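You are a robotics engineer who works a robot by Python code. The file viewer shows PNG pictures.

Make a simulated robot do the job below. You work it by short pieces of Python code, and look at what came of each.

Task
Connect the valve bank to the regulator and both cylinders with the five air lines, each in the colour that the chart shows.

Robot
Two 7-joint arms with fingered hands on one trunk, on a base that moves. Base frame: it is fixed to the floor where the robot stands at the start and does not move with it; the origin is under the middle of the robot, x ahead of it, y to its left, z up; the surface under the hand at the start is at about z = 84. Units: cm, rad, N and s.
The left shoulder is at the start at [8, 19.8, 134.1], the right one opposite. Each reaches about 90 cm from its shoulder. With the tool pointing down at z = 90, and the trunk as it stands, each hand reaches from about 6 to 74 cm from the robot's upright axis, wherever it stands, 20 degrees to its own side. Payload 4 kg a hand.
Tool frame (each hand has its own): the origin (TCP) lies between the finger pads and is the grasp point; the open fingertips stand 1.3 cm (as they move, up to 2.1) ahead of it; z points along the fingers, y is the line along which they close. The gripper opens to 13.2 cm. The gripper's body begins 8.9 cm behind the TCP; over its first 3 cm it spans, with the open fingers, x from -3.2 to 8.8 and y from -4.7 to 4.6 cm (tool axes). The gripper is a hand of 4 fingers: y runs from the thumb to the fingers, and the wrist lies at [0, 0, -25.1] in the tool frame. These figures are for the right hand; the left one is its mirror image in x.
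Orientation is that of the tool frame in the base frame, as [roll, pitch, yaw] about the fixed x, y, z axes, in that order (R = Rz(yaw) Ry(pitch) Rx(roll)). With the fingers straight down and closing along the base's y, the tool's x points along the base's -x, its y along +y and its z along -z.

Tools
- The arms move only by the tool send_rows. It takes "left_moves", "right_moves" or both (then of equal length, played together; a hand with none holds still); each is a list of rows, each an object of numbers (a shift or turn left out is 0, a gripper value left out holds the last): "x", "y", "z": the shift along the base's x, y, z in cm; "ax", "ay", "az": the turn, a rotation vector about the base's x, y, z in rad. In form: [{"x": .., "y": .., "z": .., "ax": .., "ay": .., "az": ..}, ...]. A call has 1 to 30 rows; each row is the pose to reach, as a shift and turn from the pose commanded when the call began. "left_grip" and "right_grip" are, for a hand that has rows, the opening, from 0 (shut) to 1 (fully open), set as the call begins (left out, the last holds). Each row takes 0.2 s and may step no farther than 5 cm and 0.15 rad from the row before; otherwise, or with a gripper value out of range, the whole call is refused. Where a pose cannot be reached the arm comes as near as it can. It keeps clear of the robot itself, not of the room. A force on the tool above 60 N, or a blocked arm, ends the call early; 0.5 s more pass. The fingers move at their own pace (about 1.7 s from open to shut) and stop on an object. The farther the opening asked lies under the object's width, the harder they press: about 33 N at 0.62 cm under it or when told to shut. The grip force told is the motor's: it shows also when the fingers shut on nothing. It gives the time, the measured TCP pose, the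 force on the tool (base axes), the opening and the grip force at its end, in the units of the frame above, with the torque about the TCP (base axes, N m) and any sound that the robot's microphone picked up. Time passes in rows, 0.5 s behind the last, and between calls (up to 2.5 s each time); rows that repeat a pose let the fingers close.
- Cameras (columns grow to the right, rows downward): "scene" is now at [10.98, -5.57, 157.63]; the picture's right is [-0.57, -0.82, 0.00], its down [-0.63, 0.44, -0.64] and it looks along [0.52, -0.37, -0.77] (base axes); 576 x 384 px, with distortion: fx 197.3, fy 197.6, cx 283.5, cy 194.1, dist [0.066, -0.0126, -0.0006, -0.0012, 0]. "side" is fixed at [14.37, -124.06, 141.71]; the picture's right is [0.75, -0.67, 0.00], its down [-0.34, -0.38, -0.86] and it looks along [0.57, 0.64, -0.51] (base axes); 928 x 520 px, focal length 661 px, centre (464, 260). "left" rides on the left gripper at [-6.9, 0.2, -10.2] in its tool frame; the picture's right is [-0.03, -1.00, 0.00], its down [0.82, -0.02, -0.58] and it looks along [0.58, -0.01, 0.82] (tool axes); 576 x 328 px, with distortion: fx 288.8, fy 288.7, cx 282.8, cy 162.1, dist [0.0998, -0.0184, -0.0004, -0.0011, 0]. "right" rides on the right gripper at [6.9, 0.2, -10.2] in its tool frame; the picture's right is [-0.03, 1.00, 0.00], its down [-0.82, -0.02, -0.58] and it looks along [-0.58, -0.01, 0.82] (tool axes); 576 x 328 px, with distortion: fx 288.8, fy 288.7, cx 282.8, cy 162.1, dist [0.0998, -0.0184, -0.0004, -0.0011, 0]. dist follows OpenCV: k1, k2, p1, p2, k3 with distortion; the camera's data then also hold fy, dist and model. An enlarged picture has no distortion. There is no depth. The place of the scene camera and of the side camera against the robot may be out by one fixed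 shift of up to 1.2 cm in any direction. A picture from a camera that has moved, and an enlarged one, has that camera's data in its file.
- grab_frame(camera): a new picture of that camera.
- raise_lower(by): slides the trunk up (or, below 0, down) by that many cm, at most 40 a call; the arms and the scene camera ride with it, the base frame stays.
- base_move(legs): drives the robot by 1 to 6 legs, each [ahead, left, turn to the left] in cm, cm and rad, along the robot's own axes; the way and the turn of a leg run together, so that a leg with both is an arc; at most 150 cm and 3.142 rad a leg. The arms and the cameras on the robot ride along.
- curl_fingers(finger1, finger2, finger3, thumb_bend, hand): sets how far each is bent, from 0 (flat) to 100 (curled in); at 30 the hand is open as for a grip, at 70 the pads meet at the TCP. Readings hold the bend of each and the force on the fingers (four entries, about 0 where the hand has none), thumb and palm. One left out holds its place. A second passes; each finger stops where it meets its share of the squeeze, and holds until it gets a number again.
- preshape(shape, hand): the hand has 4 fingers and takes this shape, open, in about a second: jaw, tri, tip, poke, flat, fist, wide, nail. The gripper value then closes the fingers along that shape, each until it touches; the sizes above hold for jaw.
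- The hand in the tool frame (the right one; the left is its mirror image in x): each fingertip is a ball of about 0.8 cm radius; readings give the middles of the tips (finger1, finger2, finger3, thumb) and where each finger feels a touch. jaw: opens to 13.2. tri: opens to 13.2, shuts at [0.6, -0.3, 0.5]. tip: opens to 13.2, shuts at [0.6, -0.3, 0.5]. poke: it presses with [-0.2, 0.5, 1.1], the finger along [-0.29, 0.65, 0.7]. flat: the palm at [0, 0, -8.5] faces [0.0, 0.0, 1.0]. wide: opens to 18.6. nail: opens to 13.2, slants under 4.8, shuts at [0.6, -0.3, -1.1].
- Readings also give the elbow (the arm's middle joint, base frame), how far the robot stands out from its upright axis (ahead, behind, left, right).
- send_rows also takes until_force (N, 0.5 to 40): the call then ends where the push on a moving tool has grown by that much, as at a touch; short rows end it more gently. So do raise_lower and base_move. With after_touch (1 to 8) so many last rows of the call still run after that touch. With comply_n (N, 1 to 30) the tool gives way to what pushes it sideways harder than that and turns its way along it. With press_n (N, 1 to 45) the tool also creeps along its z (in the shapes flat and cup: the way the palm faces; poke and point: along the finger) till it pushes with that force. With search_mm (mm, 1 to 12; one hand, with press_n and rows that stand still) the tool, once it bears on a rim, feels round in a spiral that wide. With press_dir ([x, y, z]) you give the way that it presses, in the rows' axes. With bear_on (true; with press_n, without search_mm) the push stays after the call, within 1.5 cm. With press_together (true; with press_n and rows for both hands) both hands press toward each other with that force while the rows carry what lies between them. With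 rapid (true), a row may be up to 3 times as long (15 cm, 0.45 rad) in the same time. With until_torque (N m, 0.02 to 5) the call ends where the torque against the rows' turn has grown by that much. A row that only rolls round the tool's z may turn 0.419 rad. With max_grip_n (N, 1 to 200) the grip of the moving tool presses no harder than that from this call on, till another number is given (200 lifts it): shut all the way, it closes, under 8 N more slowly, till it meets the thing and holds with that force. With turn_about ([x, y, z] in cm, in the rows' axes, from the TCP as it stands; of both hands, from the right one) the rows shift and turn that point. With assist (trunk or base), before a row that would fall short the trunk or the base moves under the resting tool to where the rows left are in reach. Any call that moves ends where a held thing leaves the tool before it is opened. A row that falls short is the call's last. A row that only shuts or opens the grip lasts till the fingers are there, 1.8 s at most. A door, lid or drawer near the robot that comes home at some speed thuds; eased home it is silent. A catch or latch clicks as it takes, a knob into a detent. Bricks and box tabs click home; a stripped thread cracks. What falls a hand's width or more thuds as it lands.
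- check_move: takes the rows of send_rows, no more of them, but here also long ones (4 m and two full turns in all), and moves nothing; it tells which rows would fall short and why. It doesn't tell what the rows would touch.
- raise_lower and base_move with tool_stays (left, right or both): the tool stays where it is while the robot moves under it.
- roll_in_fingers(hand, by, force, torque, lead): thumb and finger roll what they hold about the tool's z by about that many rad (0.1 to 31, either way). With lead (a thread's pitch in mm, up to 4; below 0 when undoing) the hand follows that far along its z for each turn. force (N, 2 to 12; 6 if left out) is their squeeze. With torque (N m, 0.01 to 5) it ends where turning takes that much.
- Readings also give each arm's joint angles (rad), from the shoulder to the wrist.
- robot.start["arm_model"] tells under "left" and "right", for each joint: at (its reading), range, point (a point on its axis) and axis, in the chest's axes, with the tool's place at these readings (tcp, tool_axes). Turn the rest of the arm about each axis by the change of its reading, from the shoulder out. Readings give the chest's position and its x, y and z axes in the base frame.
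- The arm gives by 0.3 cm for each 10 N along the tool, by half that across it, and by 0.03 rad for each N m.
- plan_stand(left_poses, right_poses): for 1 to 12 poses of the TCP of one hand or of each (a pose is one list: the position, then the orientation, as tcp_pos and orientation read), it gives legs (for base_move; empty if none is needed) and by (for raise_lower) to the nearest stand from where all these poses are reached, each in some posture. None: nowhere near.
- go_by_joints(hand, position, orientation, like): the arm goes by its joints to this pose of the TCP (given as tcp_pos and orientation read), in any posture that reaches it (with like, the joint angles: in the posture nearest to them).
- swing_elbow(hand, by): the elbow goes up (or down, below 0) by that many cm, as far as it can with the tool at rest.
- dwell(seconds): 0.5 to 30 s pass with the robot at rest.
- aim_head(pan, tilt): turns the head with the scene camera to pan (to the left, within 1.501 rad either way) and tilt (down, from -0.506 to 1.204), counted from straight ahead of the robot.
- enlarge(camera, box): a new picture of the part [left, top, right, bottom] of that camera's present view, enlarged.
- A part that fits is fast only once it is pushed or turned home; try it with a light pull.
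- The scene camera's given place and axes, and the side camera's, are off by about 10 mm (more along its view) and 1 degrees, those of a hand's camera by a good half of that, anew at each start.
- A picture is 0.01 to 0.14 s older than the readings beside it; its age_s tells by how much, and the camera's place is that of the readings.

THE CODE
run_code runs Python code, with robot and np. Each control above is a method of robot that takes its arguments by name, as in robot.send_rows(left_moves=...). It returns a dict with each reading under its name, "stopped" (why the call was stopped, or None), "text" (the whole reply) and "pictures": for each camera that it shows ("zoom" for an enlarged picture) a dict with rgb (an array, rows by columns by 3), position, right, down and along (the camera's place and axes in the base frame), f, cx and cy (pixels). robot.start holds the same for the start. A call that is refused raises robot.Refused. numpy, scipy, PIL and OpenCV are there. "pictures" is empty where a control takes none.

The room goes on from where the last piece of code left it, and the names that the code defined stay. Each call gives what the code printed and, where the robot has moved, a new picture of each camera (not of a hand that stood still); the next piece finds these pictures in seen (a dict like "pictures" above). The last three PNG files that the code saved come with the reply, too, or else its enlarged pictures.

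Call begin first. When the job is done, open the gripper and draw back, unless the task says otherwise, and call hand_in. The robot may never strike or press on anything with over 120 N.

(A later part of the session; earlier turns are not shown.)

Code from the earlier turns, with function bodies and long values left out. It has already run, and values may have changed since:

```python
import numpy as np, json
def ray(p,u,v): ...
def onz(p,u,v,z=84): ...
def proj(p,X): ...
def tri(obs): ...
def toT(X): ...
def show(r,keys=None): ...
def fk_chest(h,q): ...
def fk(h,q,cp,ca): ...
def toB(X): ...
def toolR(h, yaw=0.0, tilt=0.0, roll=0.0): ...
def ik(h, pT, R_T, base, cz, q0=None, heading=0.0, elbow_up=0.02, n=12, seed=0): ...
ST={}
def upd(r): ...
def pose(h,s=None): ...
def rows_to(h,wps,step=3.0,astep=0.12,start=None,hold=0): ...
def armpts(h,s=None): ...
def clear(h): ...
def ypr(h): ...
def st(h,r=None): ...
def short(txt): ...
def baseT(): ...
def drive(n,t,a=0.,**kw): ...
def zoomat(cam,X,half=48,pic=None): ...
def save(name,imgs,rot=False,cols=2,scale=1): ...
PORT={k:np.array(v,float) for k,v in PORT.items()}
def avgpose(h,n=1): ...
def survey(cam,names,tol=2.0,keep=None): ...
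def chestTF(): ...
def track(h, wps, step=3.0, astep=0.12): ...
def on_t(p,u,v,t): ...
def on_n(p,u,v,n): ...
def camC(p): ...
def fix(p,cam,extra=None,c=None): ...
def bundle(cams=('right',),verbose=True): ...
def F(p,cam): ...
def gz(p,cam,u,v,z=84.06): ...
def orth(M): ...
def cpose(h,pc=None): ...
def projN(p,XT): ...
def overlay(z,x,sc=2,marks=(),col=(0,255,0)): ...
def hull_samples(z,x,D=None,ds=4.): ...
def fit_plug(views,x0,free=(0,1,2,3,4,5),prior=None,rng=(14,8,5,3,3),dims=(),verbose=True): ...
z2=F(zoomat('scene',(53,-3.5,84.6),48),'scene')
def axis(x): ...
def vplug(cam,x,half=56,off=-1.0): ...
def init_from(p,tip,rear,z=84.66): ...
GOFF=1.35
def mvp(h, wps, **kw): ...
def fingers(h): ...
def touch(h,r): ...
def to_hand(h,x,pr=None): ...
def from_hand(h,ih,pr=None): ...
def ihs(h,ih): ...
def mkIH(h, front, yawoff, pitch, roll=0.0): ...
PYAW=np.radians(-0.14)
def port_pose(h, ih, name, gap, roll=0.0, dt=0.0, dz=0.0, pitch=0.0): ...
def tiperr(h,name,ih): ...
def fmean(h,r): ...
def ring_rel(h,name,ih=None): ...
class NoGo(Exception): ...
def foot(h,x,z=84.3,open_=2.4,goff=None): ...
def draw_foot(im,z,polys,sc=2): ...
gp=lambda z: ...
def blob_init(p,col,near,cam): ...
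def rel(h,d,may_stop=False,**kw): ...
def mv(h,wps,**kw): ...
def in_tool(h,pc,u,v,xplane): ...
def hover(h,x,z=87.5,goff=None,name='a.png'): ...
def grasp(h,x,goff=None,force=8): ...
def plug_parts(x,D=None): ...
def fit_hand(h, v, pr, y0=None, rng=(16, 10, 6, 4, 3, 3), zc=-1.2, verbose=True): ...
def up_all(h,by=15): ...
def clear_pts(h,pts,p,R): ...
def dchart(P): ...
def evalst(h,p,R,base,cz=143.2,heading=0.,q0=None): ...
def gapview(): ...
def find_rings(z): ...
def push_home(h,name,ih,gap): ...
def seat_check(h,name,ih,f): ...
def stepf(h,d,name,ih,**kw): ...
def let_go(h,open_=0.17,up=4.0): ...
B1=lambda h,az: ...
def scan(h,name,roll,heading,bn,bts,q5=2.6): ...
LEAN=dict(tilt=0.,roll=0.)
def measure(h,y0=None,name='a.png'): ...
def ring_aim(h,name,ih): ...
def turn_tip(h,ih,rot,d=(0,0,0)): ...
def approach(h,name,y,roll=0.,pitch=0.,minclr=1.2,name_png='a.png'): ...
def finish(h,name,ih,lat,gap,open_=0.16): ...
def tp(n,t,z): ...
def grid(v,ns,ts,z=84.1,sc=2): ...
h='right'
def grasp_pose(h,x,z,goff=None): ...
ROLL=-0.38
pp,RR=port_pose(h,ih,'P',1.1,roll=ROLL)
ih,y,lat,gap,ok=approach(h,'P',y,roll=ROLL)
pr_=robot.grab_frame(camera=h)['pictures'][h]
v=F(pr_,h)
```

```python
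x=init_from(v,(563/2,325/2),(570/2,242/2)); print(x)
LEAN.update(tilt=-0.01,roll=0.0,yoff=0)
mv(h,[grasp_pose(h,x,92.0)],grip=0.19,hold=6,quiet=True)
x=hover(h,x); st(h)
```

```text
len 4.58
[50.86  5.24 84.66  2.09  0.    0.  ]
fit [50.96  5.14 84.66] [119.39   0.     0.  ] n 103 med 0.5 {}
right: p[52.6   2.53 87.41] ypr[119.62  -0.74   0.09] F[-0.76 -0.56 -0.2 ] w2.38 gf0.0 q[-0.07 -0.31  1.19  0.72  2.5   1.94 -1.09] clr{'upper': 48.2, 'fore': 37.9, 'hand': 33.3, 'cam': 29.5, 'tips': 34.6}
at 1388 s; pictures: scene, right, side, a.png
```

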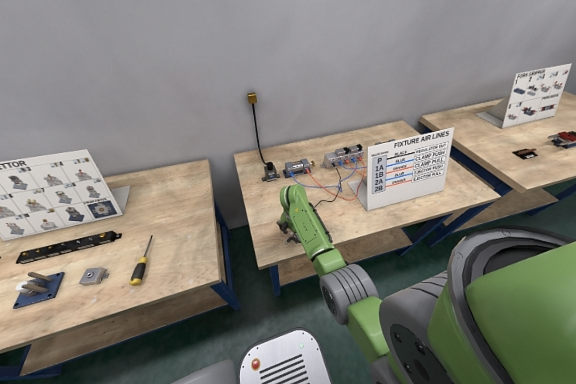

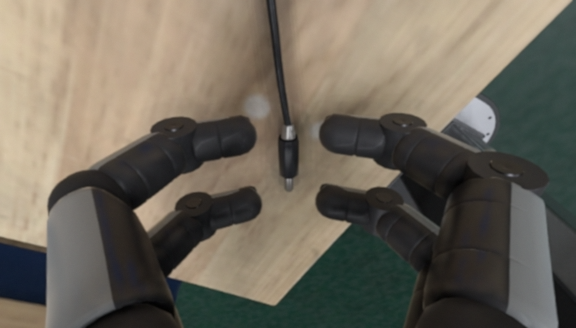

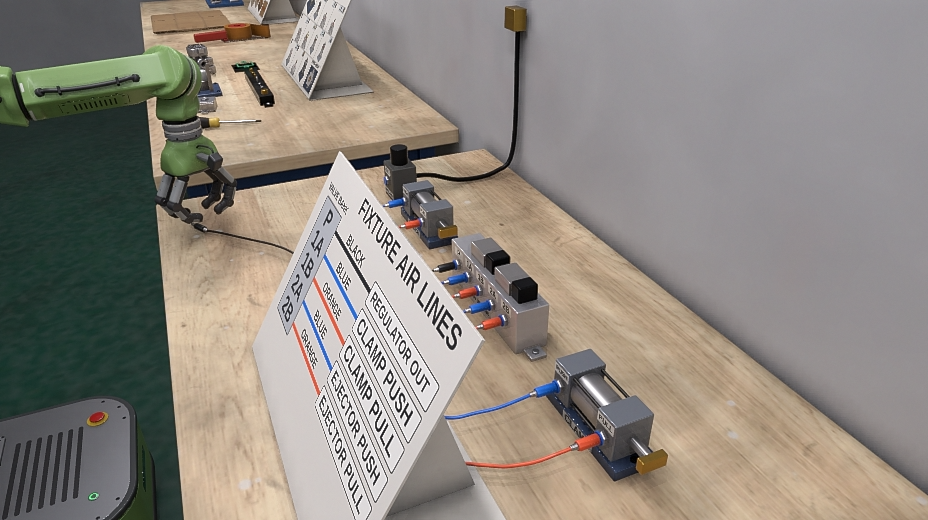

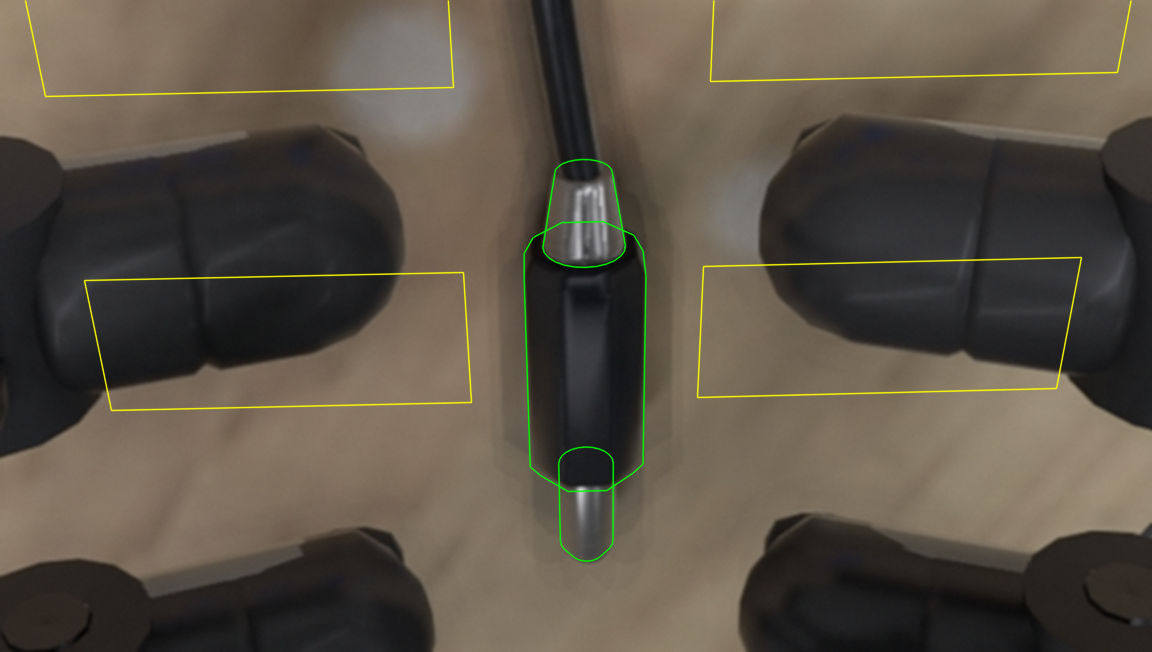

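```python
x=grasp(h,x); st(h)
ih,y,im=measure(h,[GOFF,0,0,0.03,0])
for g in (1.1,-1.7):
    a,b=port_pose(h,ih,'REG',g)
    for cz in (130,134,138): 
        e,q,c=evalst(h,a,b,(21.3,20),cz=cz,q0=[0,0.5,0.5,0.4,2.5,1.8,0.9]); print(g,cz,e,np.round(q,2))
```

```text
fit [50.91  5.06 84.66] [119.55   0.     0.  ] n 107 med 0.49 {}
last correction [-0.02  0.12 -0.46]
right: p[52.39  2.57 83.8 ] ypr[119.39  -0.69  -0.15] F[0.39 0.76 1.6 ] w2.45 gf0.1 q[-0.07 -0.27  1.07  0.71  2.56  1.83 -1.02] clr{'upper': 47.8, 'fore': 37.3, 'hand': 33.0, 'cam': 29.3, 'tips': 34.5} STOP stopped in row 9 (right hand): the force on the tool changed by as much as was asked; the commanded pose now lies on the row's line, as far along as the tool got
touch z 83.8
  tips [[1.81, 1.92, -1.14], [-1.78, 1.96, -1.06], [-1.78, -2.08, -1.12], [1.86, -2.05, -1.07]] ff [0.1, 0.2, 1.7, 0.0, 0.1, 0.0] bend [68.0, 68.0, 68.0, 52.0]
right: p[52.41  2.55 83.7 ] ypr[119.33  -0.8   -0.21] F[0.51 1.01 3.8 ] w0.3 gf8.1 q[-0.07 -0.27  1.07  0.71  2.56  1.82 -1.02] clr{'upper': 47.8, 'fore': 37.4, 'hand': 33.0, 'cam': 29.2, 'tips': 34.5} 
  tips [[1.8, 0.49, -1.17], [-1.82, 1.13, -1.19], [-1.83, -1.19, -1.2], [1.97, -0.76, -1.16]] ff [1.0, 7.0, 7.2, 0.0, 0.9, 0.1] bend [76.0, 73.0, 73.0, 86.0]
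   ['right_touch: [[1.76, 0.51, -0.44], [-1.95, 0.64, -1.15], [-1.85, -0.62, -1.1], [1.79, -0.52, -0.41]]']
right: p[52.39  2.5  85.98] ypr[119.33  -0.69  -0.15] F[-0.38 -0.12 -0.8 ] w0.2 gf16.2 q[-0.07 -0.3   1.14  0.73  2.52  1.9  -1.05] clr{'upper': 48.2, 'fore': 37.8, 'hand': 33.2, 'cam': 29.3, 'tips': 34.5} 
  tips [[1.76, 0.38, -1.18], [-1.82, 1.13, -1.19], [-1.83, -1.01, -1.17], [1.94, -0.73, -1.24]] ff [0.0, 12.2, 13.1, 0.1, 0.0, 0.0] bend [77.0, 74.0, 73.0, 87.0]
   ['right_touch: [-, [-1.87, 0.6, -1.21], [-1.79, -0.6, -1.17], -]']
right: p[52.39  2.5  85.98] ypr[119.33  -0.69  -0.15] F[-0.38 -0.12 -0.8 ] w0.2 gf16.2 q[-0.07 -0.3   1.14  0.73  2.52  1.9  -1.05] clr{'upper': 48.2, 'fore': 37.8, 'hand': 33.2, 'cam': 29.3, 'tips': 34.5} 
in hand: front [-2.91  0.05 -1.22] tip [-4.11  0.13 -1.24] yawoff 3.5 pitch 1.0 n 94 med 0.43
1.1 130 0.0 [-0.04  0.32  1.17  0.05  2.53  1.9   1.07]
1.1 134 0.0 [-0.04  0.34  1.06  0.05  2.59  1.78  1.12]
1.1 138 0.0 [-0.04  0.39  0.92  0.05  2.64  1.66  1.18]
-1.7 130 0.0 [-0.04  0.5   0.96  0.05  2.55  1.86  1.08]
-1.7 134 0.0 [-0.04  0.54  0.84  0.05  2.61  1.74  1.14]
-1.7 138 0.0 [-0.04  0.61  0.66  0.05  2.67  1.61  1.2 ]
at 1396 s; pictures: scene, right, side, a.png
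```

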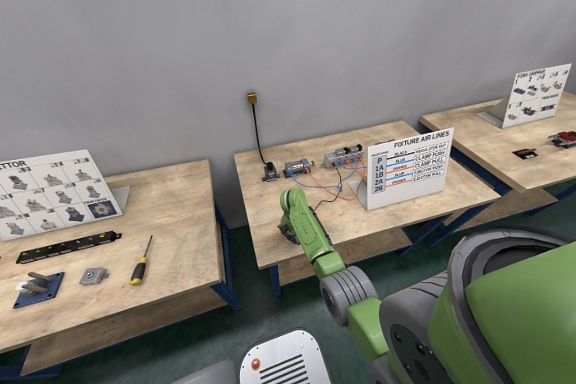

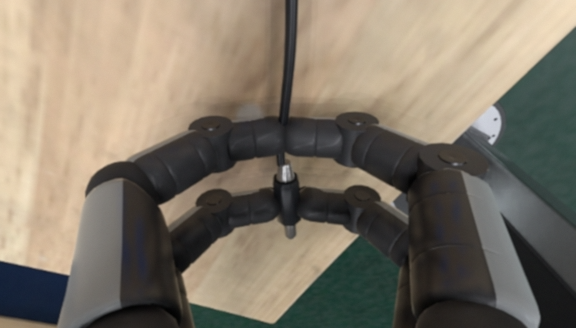

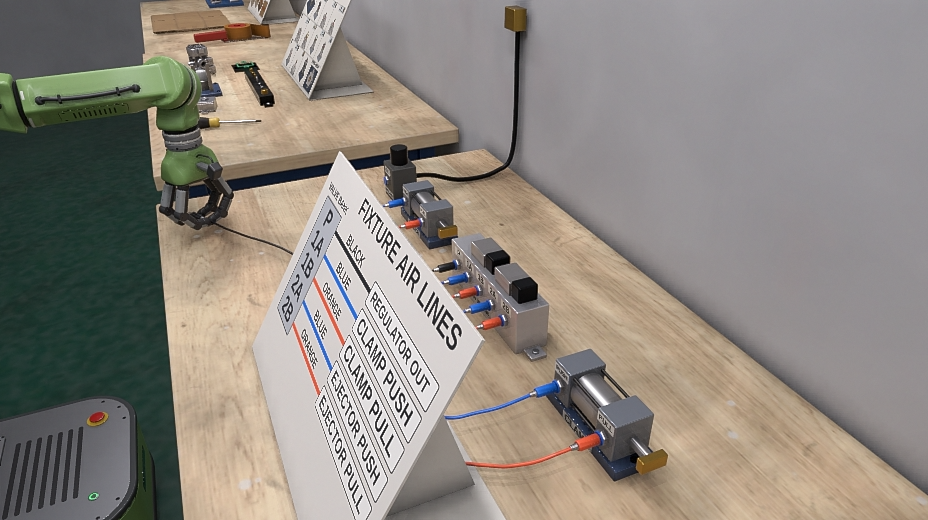

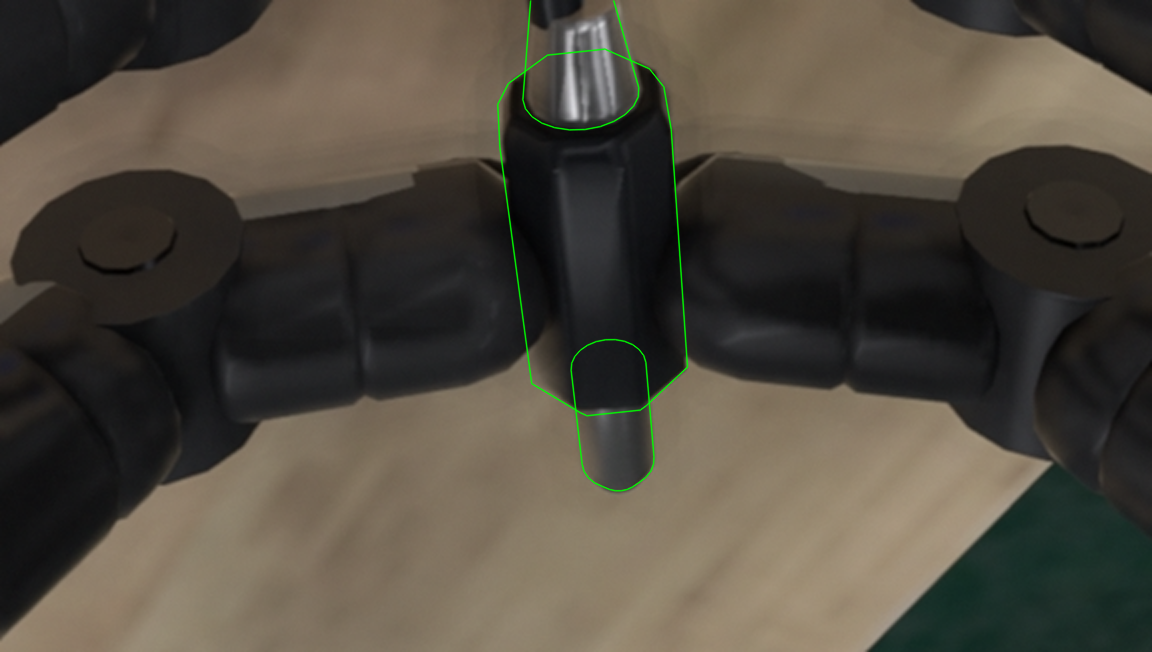

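```python
mv(h,[([55,0,91],None),([64,-1,97],toolR(h,np.radians(80))),([71,0,97],toolR(h,np.radians(40)))],step=1.5,until_force=4)
drive(20.5,7,0.0,tool_stays=h); st(h)
ih,y,im=measure(h,y,None)
pp,RR=port_pose(h,ih,'REG',1.1)
mv(h,[([77,1.5,96],toolR(h,np.radians(10))),(pp+[-0.5,0,7],RR)],step=1.5,until_force=4)
upd(robot.raise_lower(by=133-ST['chest position'][2],tool_stays=h))
mv(h,[(pp+[0,0,4.5],RR)],step=1,until_force=4)
ih,y,lat,gap,ok=approach(h,'REG',y); st(h); print(lat,gap,ok,ST['chest position'])
```

```text
right: p[70.89  0.08 96.86] ypr[40.21 -0.06 -0.15] F[-0.8  -0.78  0.2 ] w0.24 gf15.6 q[-0.    0.74  0.45  0.43  2.49  1.99  0.21] clr{'upper': 39.6, 'fore': 33.7, 'hand': 30.0, 'cam': 28.2, 'tips': 32.1} 
base [20.63  7.24  0.  ] None
right: p[71.12  0.2  96.91] ypr[40.61 -0.17 -0.15] F[-0.85  0.35  1.  ] w0.24 gf15.6 q[-0.29 -0.12  1.08  0.91  2.24  2.39  0.25] clr{'upper': 30.4, 'fore': 31.0, 'hand': 30.1, 'cam': 28.3, 'tips': 32.2} 
in hand: front [-2.92  0.05 -1.21] tip [-4.11  0.11 -1.21] yawoff 2.8 pitch 0.3 n 96 med 0.41
right: p[80.63  2.53 93.85] ypr[-2.83 -0.11  0.09] F[-0.06  0.19  0.4 ] w0.24 gf16.2 q[-0.27  0.45  0.53  0.74  2.41  2.13  1.16] clr{'upper': 28.1, 'fore': 30.1, 'hand': 33.8, 'cam': 36.1, 'tips': 36.4} 
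right: p[81.41  2.64 91.38] ypr[-3.29 -0.52 -0.03] F[-0.45 -0.57  0.3 ] w0.24 gf16.2 q[-0.27  0.5   0.52  0.76  2.35  2.24  1.11] clr{'upper': 26.8, 'fore': 29.7, 'hand': 34.2, 'cam': 36.6, 'tips': 36.1} 
in hand: front [-2.94  0.05 -1.2 ] tip [-4.14  0.11 -1.2 ] yawoff 2.9 pitch -0.1 n 95 med 0.48
right: p[81.47  2.48 86.88] ypr[-2.78 -0.17  0.03] F[ 0.44 -0.7   0.6 ] w0.24 gf16.3 q[-0.27  0.52  0.4   0.76  2.45  2.06  1.2 ] clr{'upper': 26.5, 'fore': 29.4, 'hand': 34.1, 'cam': 36.9, 'tips': 35.2} 
in hand: front [-2.93  0.06 -1.21] tip [-4.13  0.11 -1.22] yawoff 2.7 pitch 0.5 n 93 med 0.49
ring gap 0.97 lateral [ 0.    0.02 -0.  ] by pose only [-0.98  0.01 -0.01] plug dir [-0.12  0.45]
ring gap 0.97 lateral [0.   0.02 0.  ] by pose only [-0.98  0.01 -0.01] plug dir [-0.12  0.45]
right: p[81.47  2.48 86.89] ypr[-2.78 -0.17  0.03] F[-0.31  0.95  0.2 ] w0.24 gf15.9 q[-0.27  0.52  0.4   0.76  2.45  2.06  1.2 ] clr{'upper': 26.5, 'fore': 29.4, 'hand': 34.1, 'cam': 36.9, 'tips': 35.2} 
[0.   0.02 0.  ] 0.972097944647095 True [22.11, 0.64, 134.4]
at 1426 s; pictures: scene, right, left, side, a.png
```

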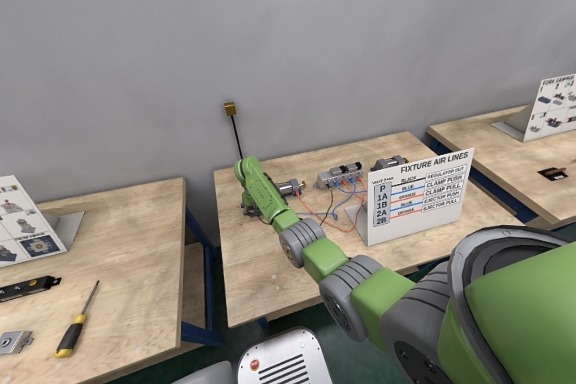

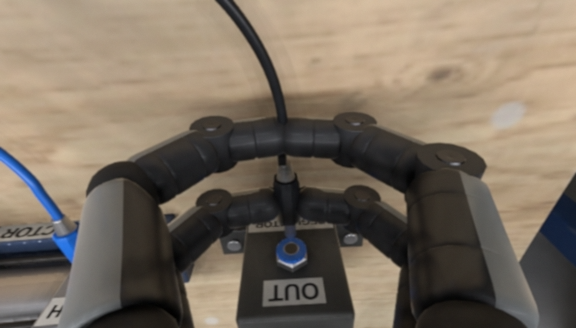

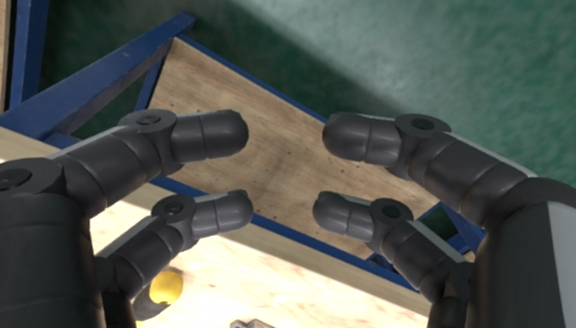

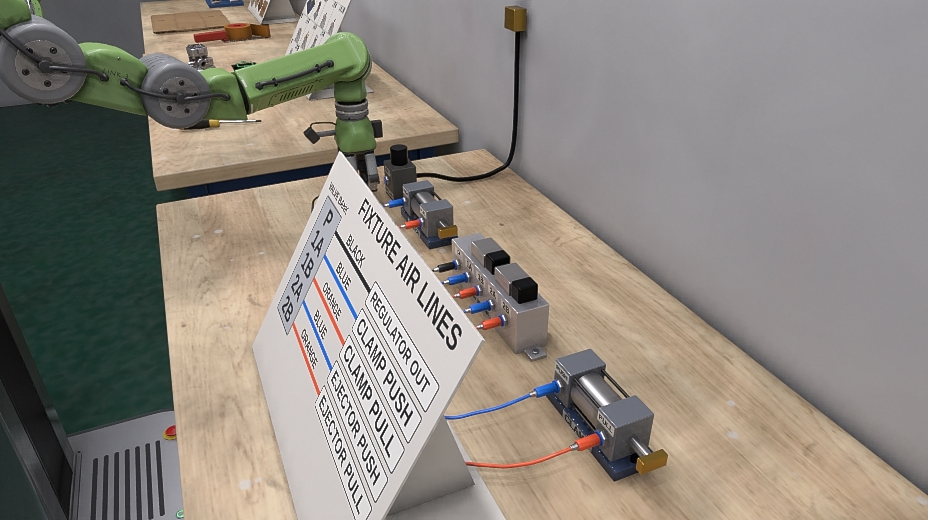

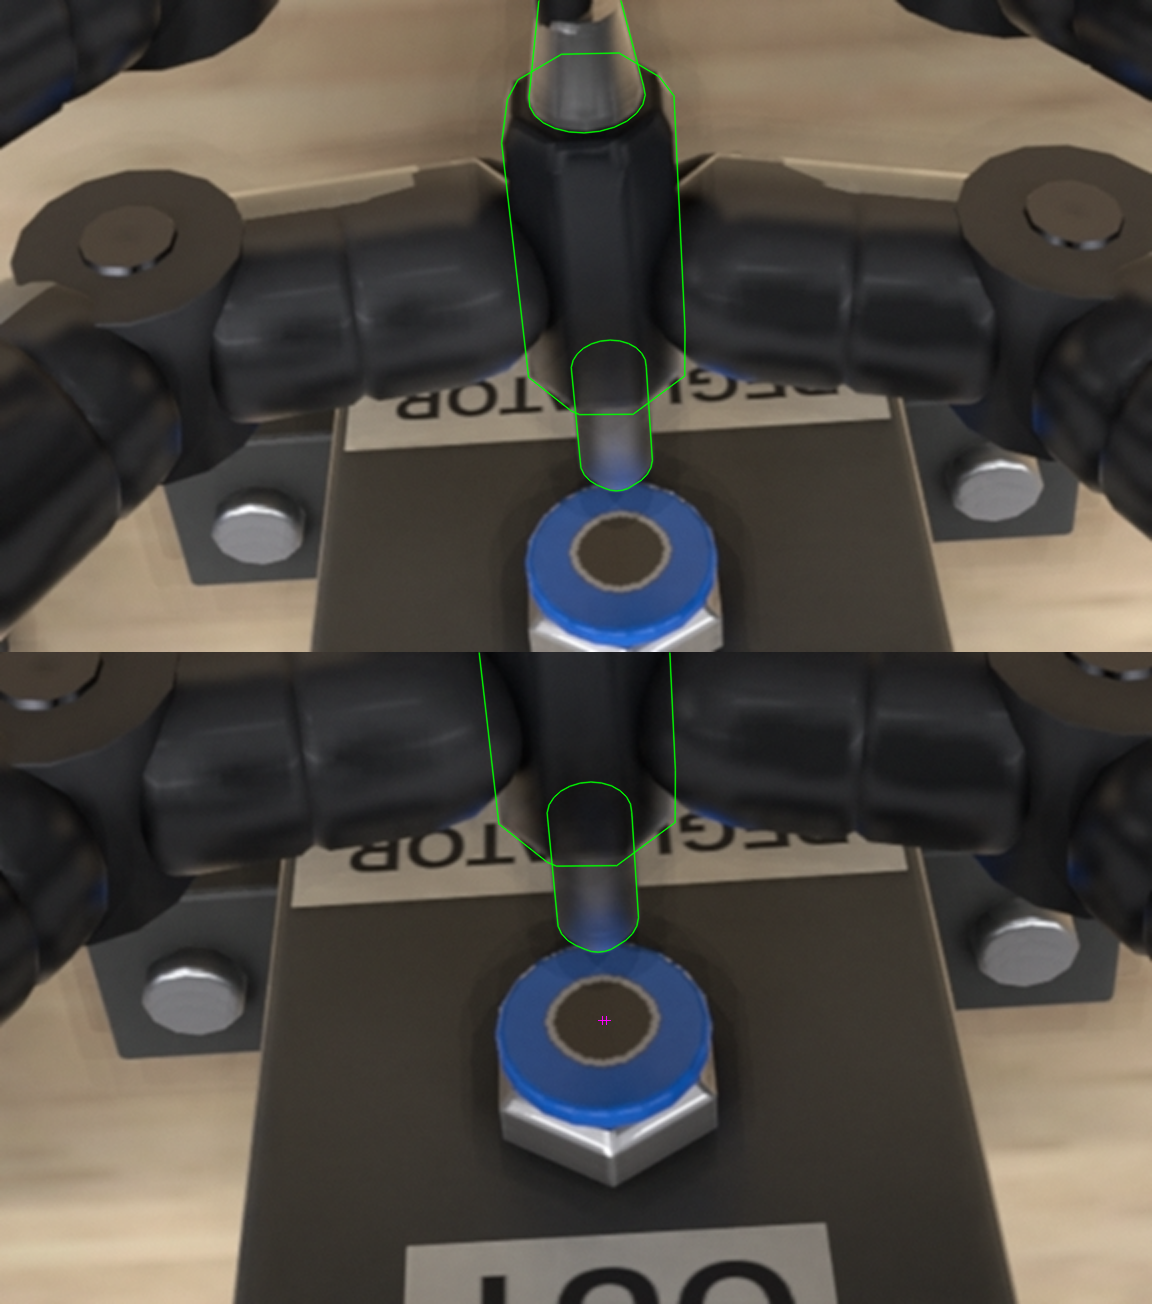

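```python
finish(h,'REG',ih,lat,gap); st(h)
```

```text
right: p[82.74  2.51 86.83] ypr[-2.78 -0.06  0.03] F[-0.19 -0.06  0.9 ] w0.03 gf25.1 q[-0.27  0.6   0.34  0.7   2.48  2.    1.22] clr{'upper': 26.4, 'fore': 29.3, 'hand': 34.5, 'cam': 37.2, 'tips': 35.5} STOP stopped in row 16 (right hand): the force on the tool changed by as much as was asked; the commanded pose now lies on the row's line, as far along as the tool got
[0 0 0] -> [ 0.46 -0.01 -0.08] F [-1.    0.39  0.41] clr 29.3
[0.15 0.01 0.01] -> [ 0.49  0.02 -0.1 ] F [-4.02 -0.4   0.47] clr 29.3
[ 0.15 -0.01  0.01] -> [0.55 0.09 0.06] F [-3.17  0.88 -0.02] clr 29.3
[ 0.15  0.02 -0.  ] -> [ 0.63  0.08 -0.03] F [-5.68 -0.15  0.34] clr 29.3
[ 0.15 -0.    0.01] -> [ 0.67  0.07 -0.05] F [-6.61  0.06  0.13] clr 29.3
[0.15 0.   0.  ] -> [ 0.8  -0.01 -0.06] F [-8.13 -0.13  1.3 ] clr 29.4
[ 0.15 -0.    0.04] -> [ 0.88 -0.03  0.06] F [-10.37  -0.15   0.66] clr 29.4
[ 0.15 -0.    0.02] -> [ 0.86  0.03 -0.01] F [-12.92  -0.27   0.35] clr 29.3
  SOUND ['heard: snap']
[ 0.15 -0.01  0.01] -> [1.32 0.09 0.02] F [-9.96  0.05  0.64] clr 29.3
SNAP True
[ 0.1 -0.   0. ] -> [1.33 0.1  0.03] F [-9.21 -0.47  0.41] clr 29.3
[-0.2  -0.01  0.01] -> [1.32 0.09 0.03] F [-7.49 -0.01  0.19] clr 29.3
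[-0.2   0.    0.01] -> [1.3  0.09 0.05] F [-3.71 -0.07 -1.08] clr 29.3
[-0.1  -0.   -0.03] -> [1.31 0.12 0.11] F [ 0.29  1.34 -0.85] clr 29.2
[-0.1   0.03 -0.03] -> [1.29 0.13 0.1 ] F [ 2.59 -0.28 -0.78] clr 29.3
[-0.1  -0.01 -0.02] -> [1.29 0.12 0.11] F [ 4.48  1.18 -1.53] clr 29.3
[ 0.18 -0.    0.  ] -> [1.3  0.13 0.07] F [1.68 0.08 0.49] clr 29.3
HELD True
  tips [[1.9, 1.82, -1.16], [-1.77, 1.85, -1.12], [-1.78, -1.88, -1.15], [1.89, -1.95, -1.06]] ff [0.1, 0.0, 0.0, 0.1, 0.0, 0.0] bend [69.0, 69.0, 69.0, 53.0]
right: p[83.25  2.47 90.8 ] ypr[-3.29 -0.    0.21] F[-0.12  0.38 -0.3 ] w2.19 gf0.1 q[-0.26  0.6   0.42  0.71  2.4   2.15  1.15] clr{'upper': 26.5, 'fore': 29.5, 'hand': 34.6, 'cam': 36.8, 'tips': 36.2} 
right: p[83.25  2.47 90.8 ] ypr[-3.29 -0.    0.21] F[-0.12  0.38 -0.3 ] w2.19 gf0.1 q[-0.26  0.6   0.42  0.71  2.4   2.15  1.15] clr{'upper': 26.5, 'fore': 29.5, 'hand': 34.6, 'cam': 36.8, 'tips': 36.2}
at 1448 s; pictures: scene, right, side, a.png
```

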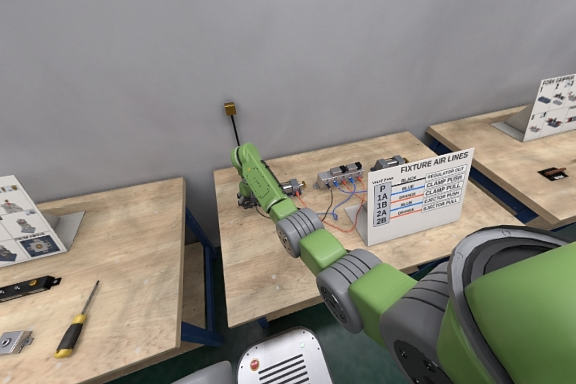

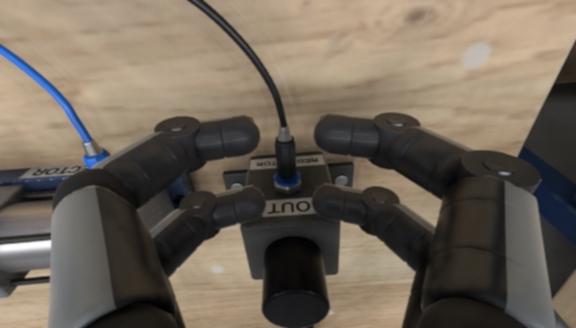

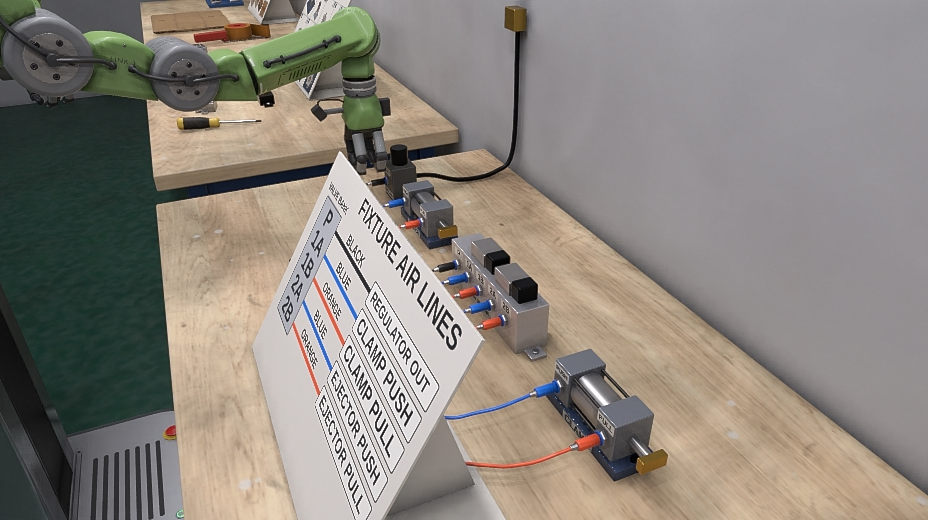

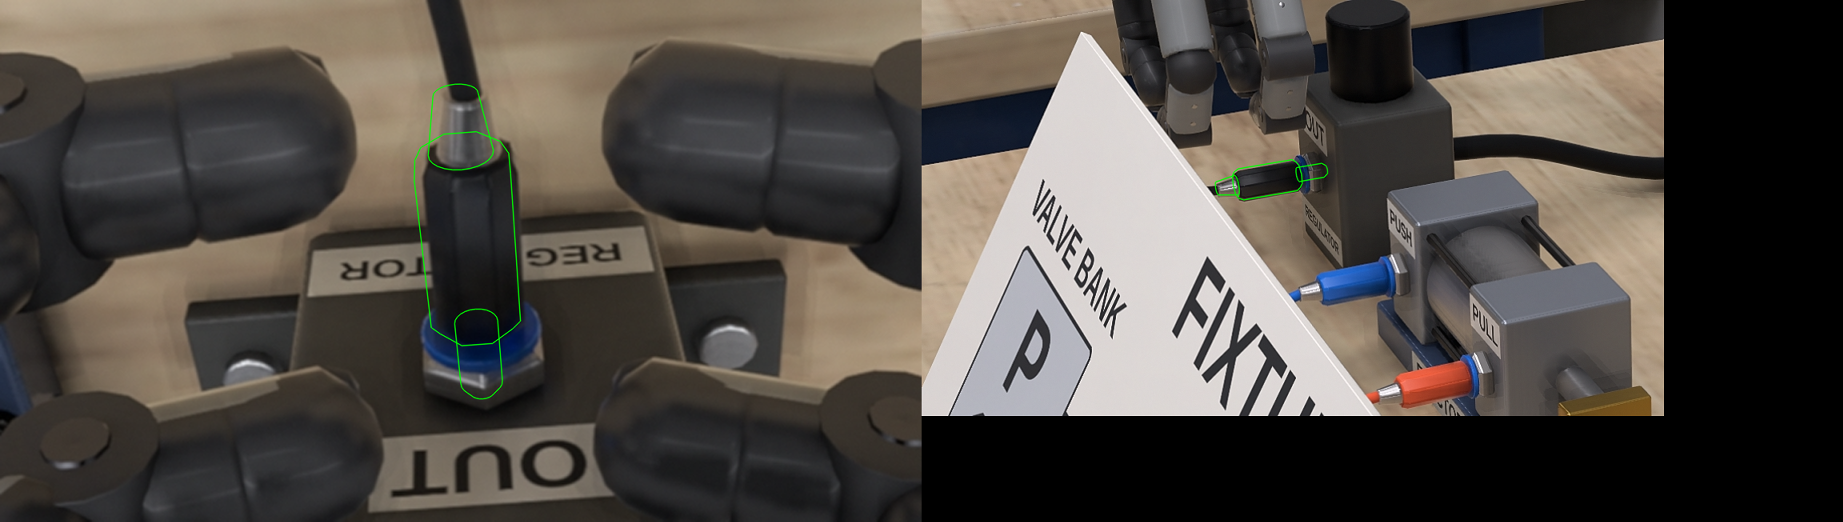

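```python
mv(h,[([81,2,94],None),([76,-3,100],toolR(h,np.radians(-20)))],step=1.5,until_force=5)
upd(robot.raise_lower(by=6))
mv(h,[([74,-16,104],toolR(h,np.radians(-80)))],grip=1.0,hold=3)
pr_=robot.grab_frame(camera=h)['pictures'][h]; v=F(pr_,h)
z1=zoomat(h,np.array([71,-29.5,85.5]),60)
save('a.png',[pr_],scale=2); save('b.png',[z1],scale=1.5)
```

```text
right: p[ 75.93  -2.91 100.09] ypr[-19.56  -0.06   0.15] F[-0.64 -0.63 -0.1 ] w2.19 gf0.0 q[-0.19  0.11  1.08  0.82  2.02  2.68  0.98] clr{'upper': 27.3, 'fore': 28.1, 'hand': 27.4, 'cam': 32.4, 'tips': 29.5} 
right: p[ 74.01 -16.05 103.95] ypr[-80.3   -0.    -0.15] F[ 0.19 -0.25  0.5 ] w13.14 gf0.2 q[ 0.09 -0.02  1.07  0.94  2.04  2.64  1.79] clr{'upper': 24.9, 'fore': 21.7, 'hand': 14.3, 'cam': 24.7, 'tips': 16.2}
at 1458 s; pictures: scene, right, left, side, a.png, b.png
```

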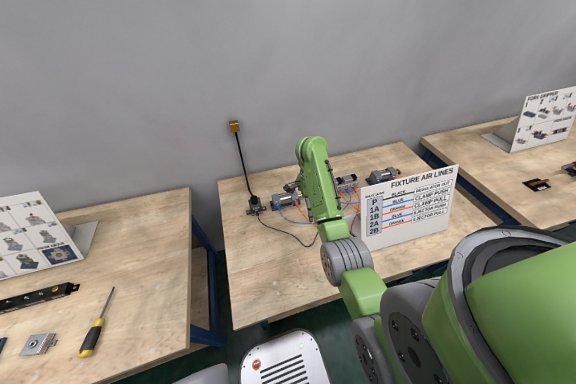

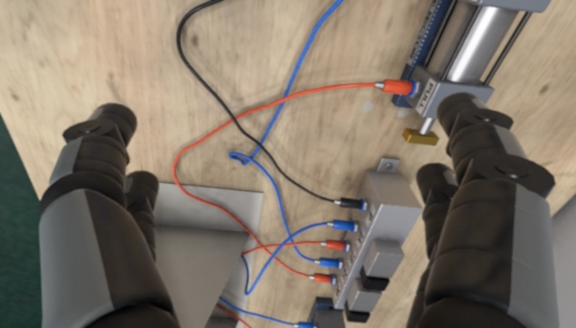

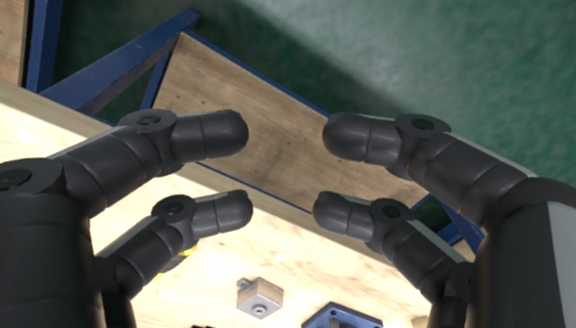

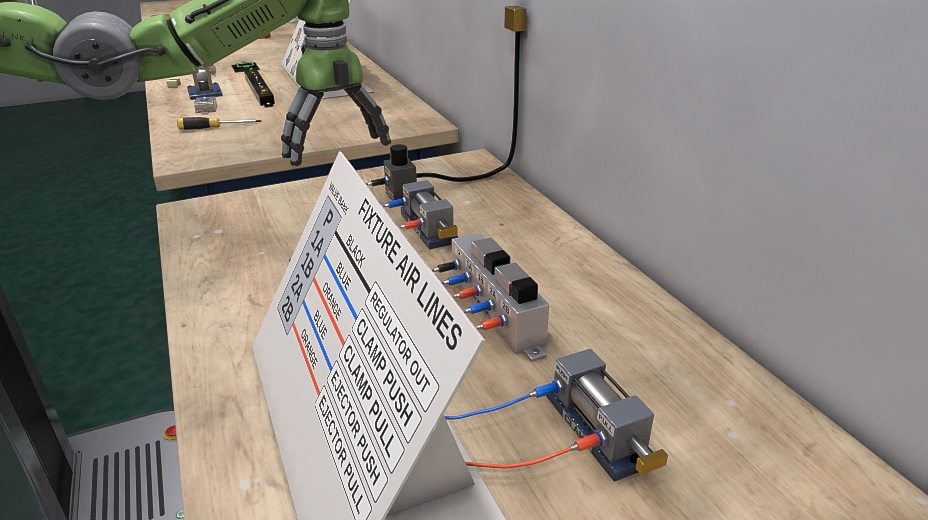

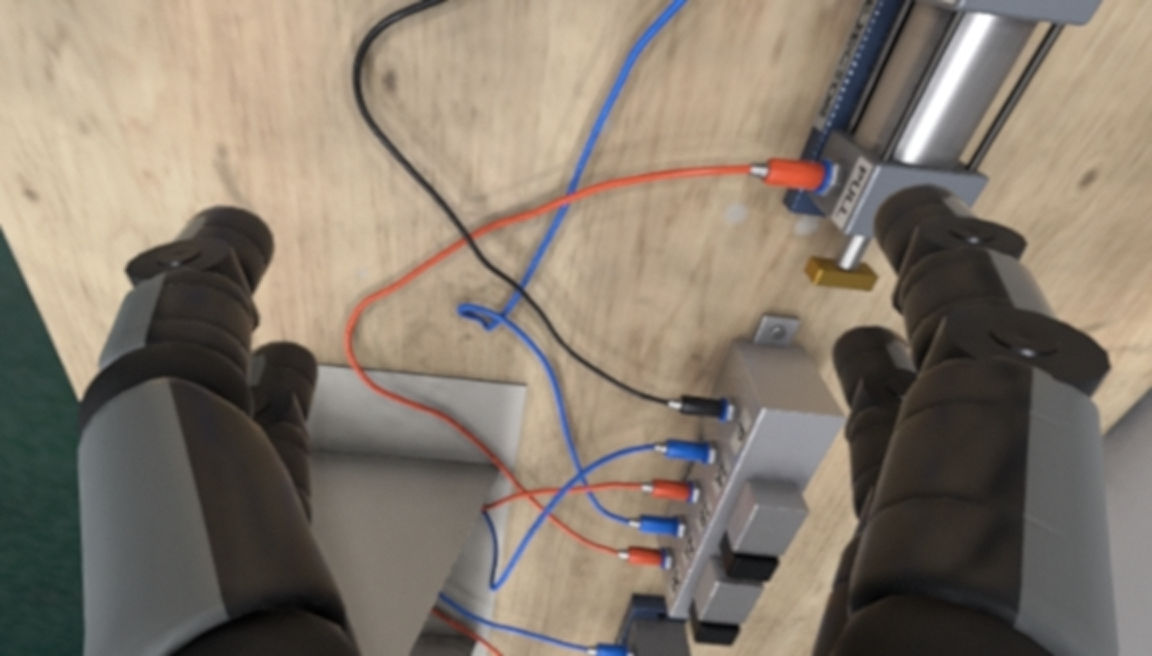

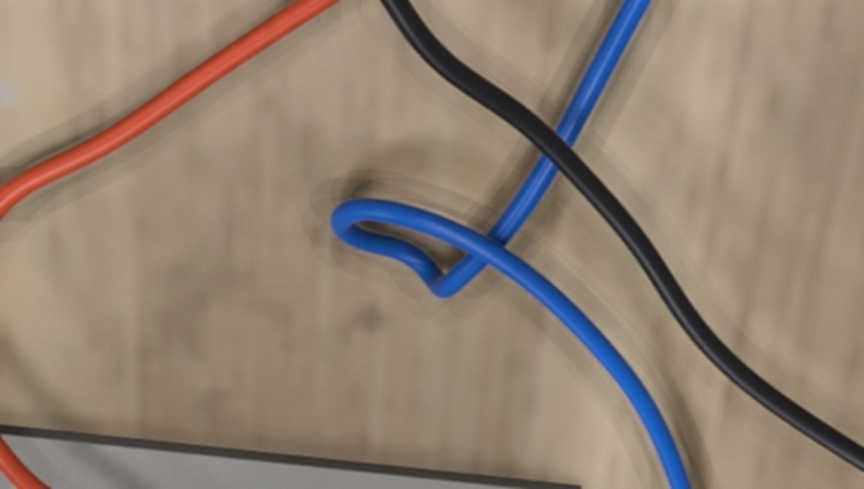

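```python
mv(h,[([68,-17,99],toolR(h,np.radians(-60),0.1))],quiet=True)
z1=zoomat(h,np.array([71,-29.5,85.5]),60)
mv(h,[([76,-16,106],toolR(h,np.radians(-80))),([83,-30,112],toolR(h,np.radians(-90)))],quiet=True)
mv(h,[([84,-44,113],toolR(h,np.radians(-95),-0.2))])
pr_=robot.grab_frame(camera=h)['pictures'][h]
z2=zoomat(h,np.array([77,-54,85.5]),140)
save('a.png',[z1],scale=1.5); save('b.png',[pr_],scale=2); save('c.png',[z2],scale=2)
```

```text
NOT MOVED: right hand would fall short: row 5 (row 5: the arm is stretched; short by 1.8 cm and 0.017 rad; no clear posture reaches the last pose from here; it does with the base 10.0 cm ahead and 0.0 to the left; it does with the tool turned by [-0.244, -0.087, -0.035] rad about the base axes; with assist the robot looks for a place from which the rows are in reach)
Traceback (most recent call last):
  File "code169", line 4, in <module>
    mv(h,[([84,-44,113],toolR(h,np.radians(-95),-0.2))])
    ~~^^^^^^^^^^^^^^^^^^^^^^^^^^^^^^^^^^^^^^^^^^^^^^^^^^
  File "code54", line 9, in mv
    if r is None or r['stopped']: raise NoGo(r and r['stopped'])
                                  ^^^^^^^^^^^^^^^^^^^^^^^^^^^^^^
NoGo: None
at 1462 s; pictures: scene, right, side, 1951_zoom.png
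```

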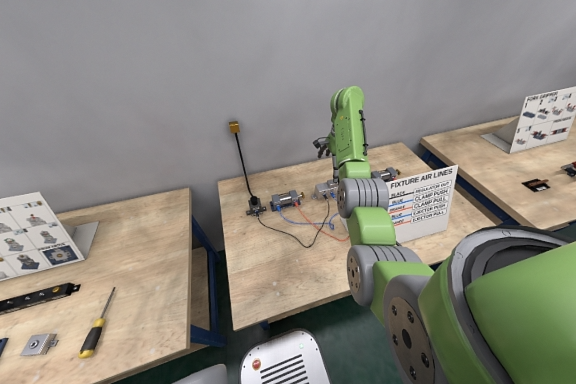

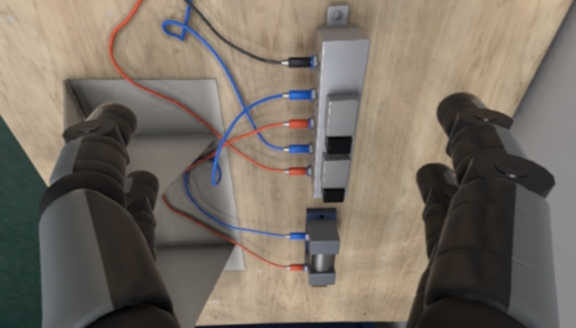

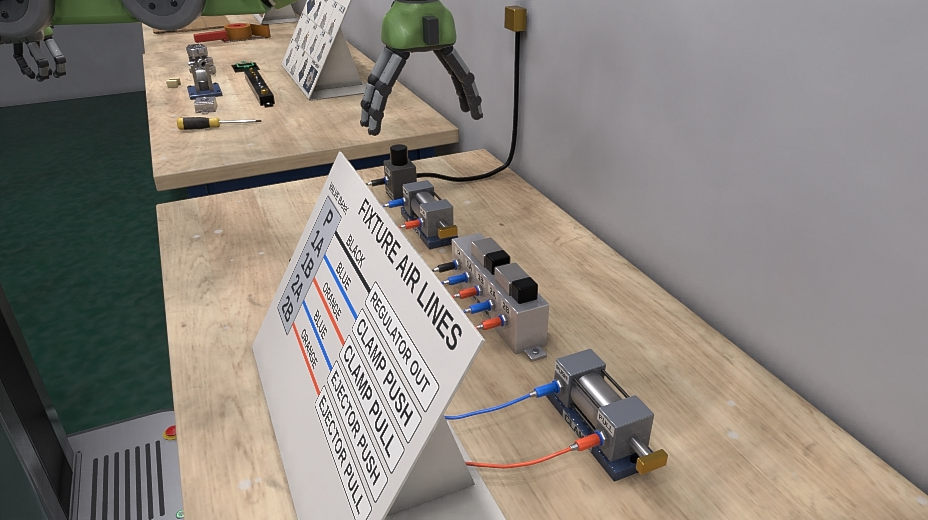

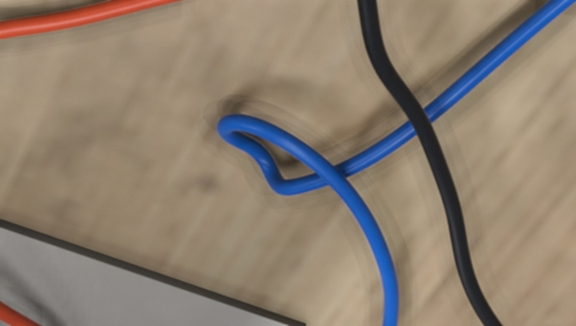

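```python
z2=zoomat(h,np.array([79,-48,85.5]),170)
z3=zoomat(h,np.array([71,-30,85.5]),60)
save('a.png',[z2],scale=2.2); save('b.png',[z3],scale=1.5)
```

```text
at 1462 s; pictures: a.png, b.png
```

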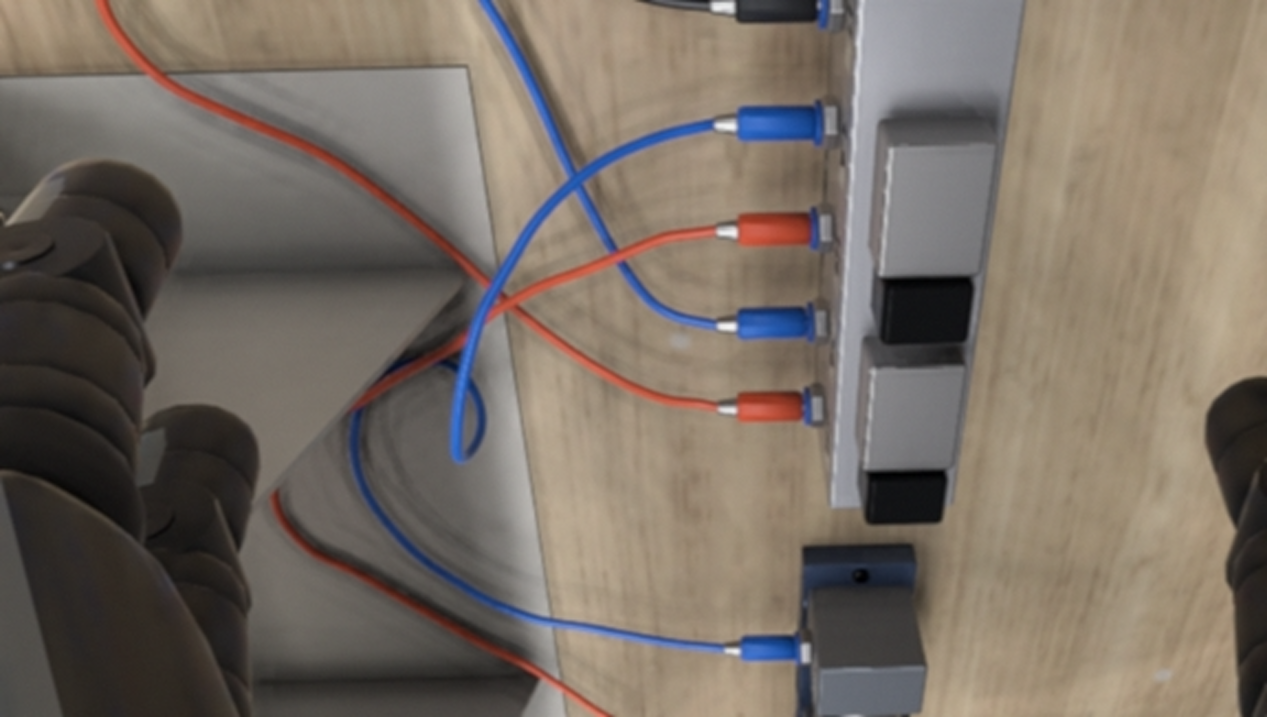

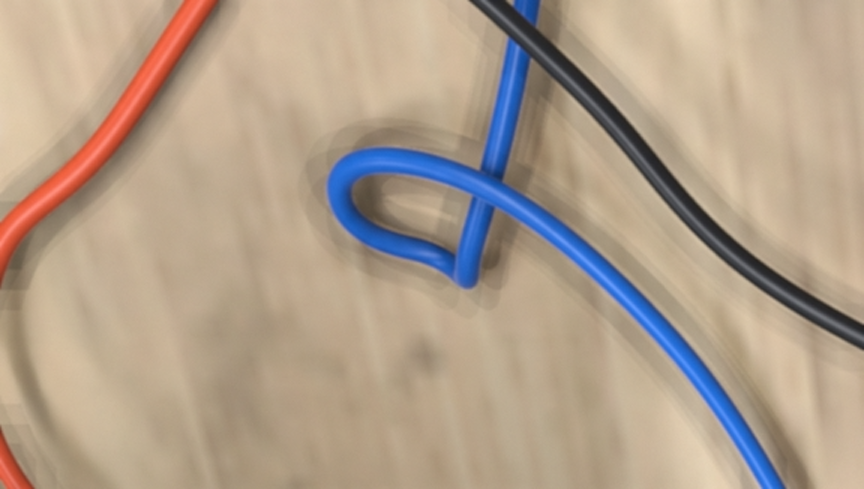

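```python
mv(h,[([78,-12,108],toolR(h,np.radians(-40))),([72,-2,104],toolR(h,0))],quiet=True)
drive(-12,7,0.0)
rel('left',(0,0,0),hold=5,grip=1.0); st('right')
upd(robot.aim_head(pan=-0.55,tilt=0.65)); upd(robot.dwell(seconds=5))
ims=[]
for names,c,half in ((['REG','EPUSH','EPULL'],(86,-8,88),77),(['P','1A','1B','2A','2B'],(86,-41,88),80),(['CPUSH','CPULL'],(86,-67.5,88),100)):
    z=F(zoomat('side',np.array(c,float),half),'side'); ims.append(z)
    for nm in names:
        x=fit_plug([z],np.r_[PORT[nm],PYAW,0,0],free=(0,2,4),rng=(8,5,3,3),verbose=False)
        print(nm,'sleeve front to collar face: %.2f cm'%(PORT[nm][0]-x[0]))
zc=zoomat('scene',np.array([62.,-56,97]),60)
save('a.png',ims+[zc],cols=2)
```

```text
base [-12.48   7.3   -0.  ] None
left: p[ -6.13  61.59 100.61] ypr[29.23 -0.11  0.03] F[-0.35 -0.85  0.4 ] w13.14 gf0.0 q[ 1.63 -0.6   1.34  1.15  2.21  2.43 -0.47] clr{'upper': 83.3, 'fore': 100.4, 'hand': 111.9, 'cam': 116.0, 'tips': 112.4} 
right: p[ 38.77  -2.39 104.35] ypr[-0.6   0.11 -0.03] F[-0.07 -0.44  0.3 ] w13.18 gf0.0 q[-0.23 -0.14  1.28  0.77  2.2   2.45  0.86] clr{'upper': 55.0, 'fore': 45.6, 'hand': 38.0, 'cam': 46.3, 'tips': 37.6} 
REG sleeve front to collar face: -0.06 cm
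EPUSH sleeve front to collar face: -0.15 cm
EPULL sleeve front to collar face: -0.06 cm
P sleeve front to collar face: 0.02 cm
1A sleeve front to collar face: -0.06 cm
1B sleeve front to collar face: -0.04 cm
2A sleeve front to collar face: 0.03 cm
2B sleeve front to collar face: 0.05 cm
CPUSH sleeve front to collar face: -0.03 cm
CPULL sleeve front to collar face: -0.01 cm
at 1478 s; pictures: scene, right, left, side, a.png
```

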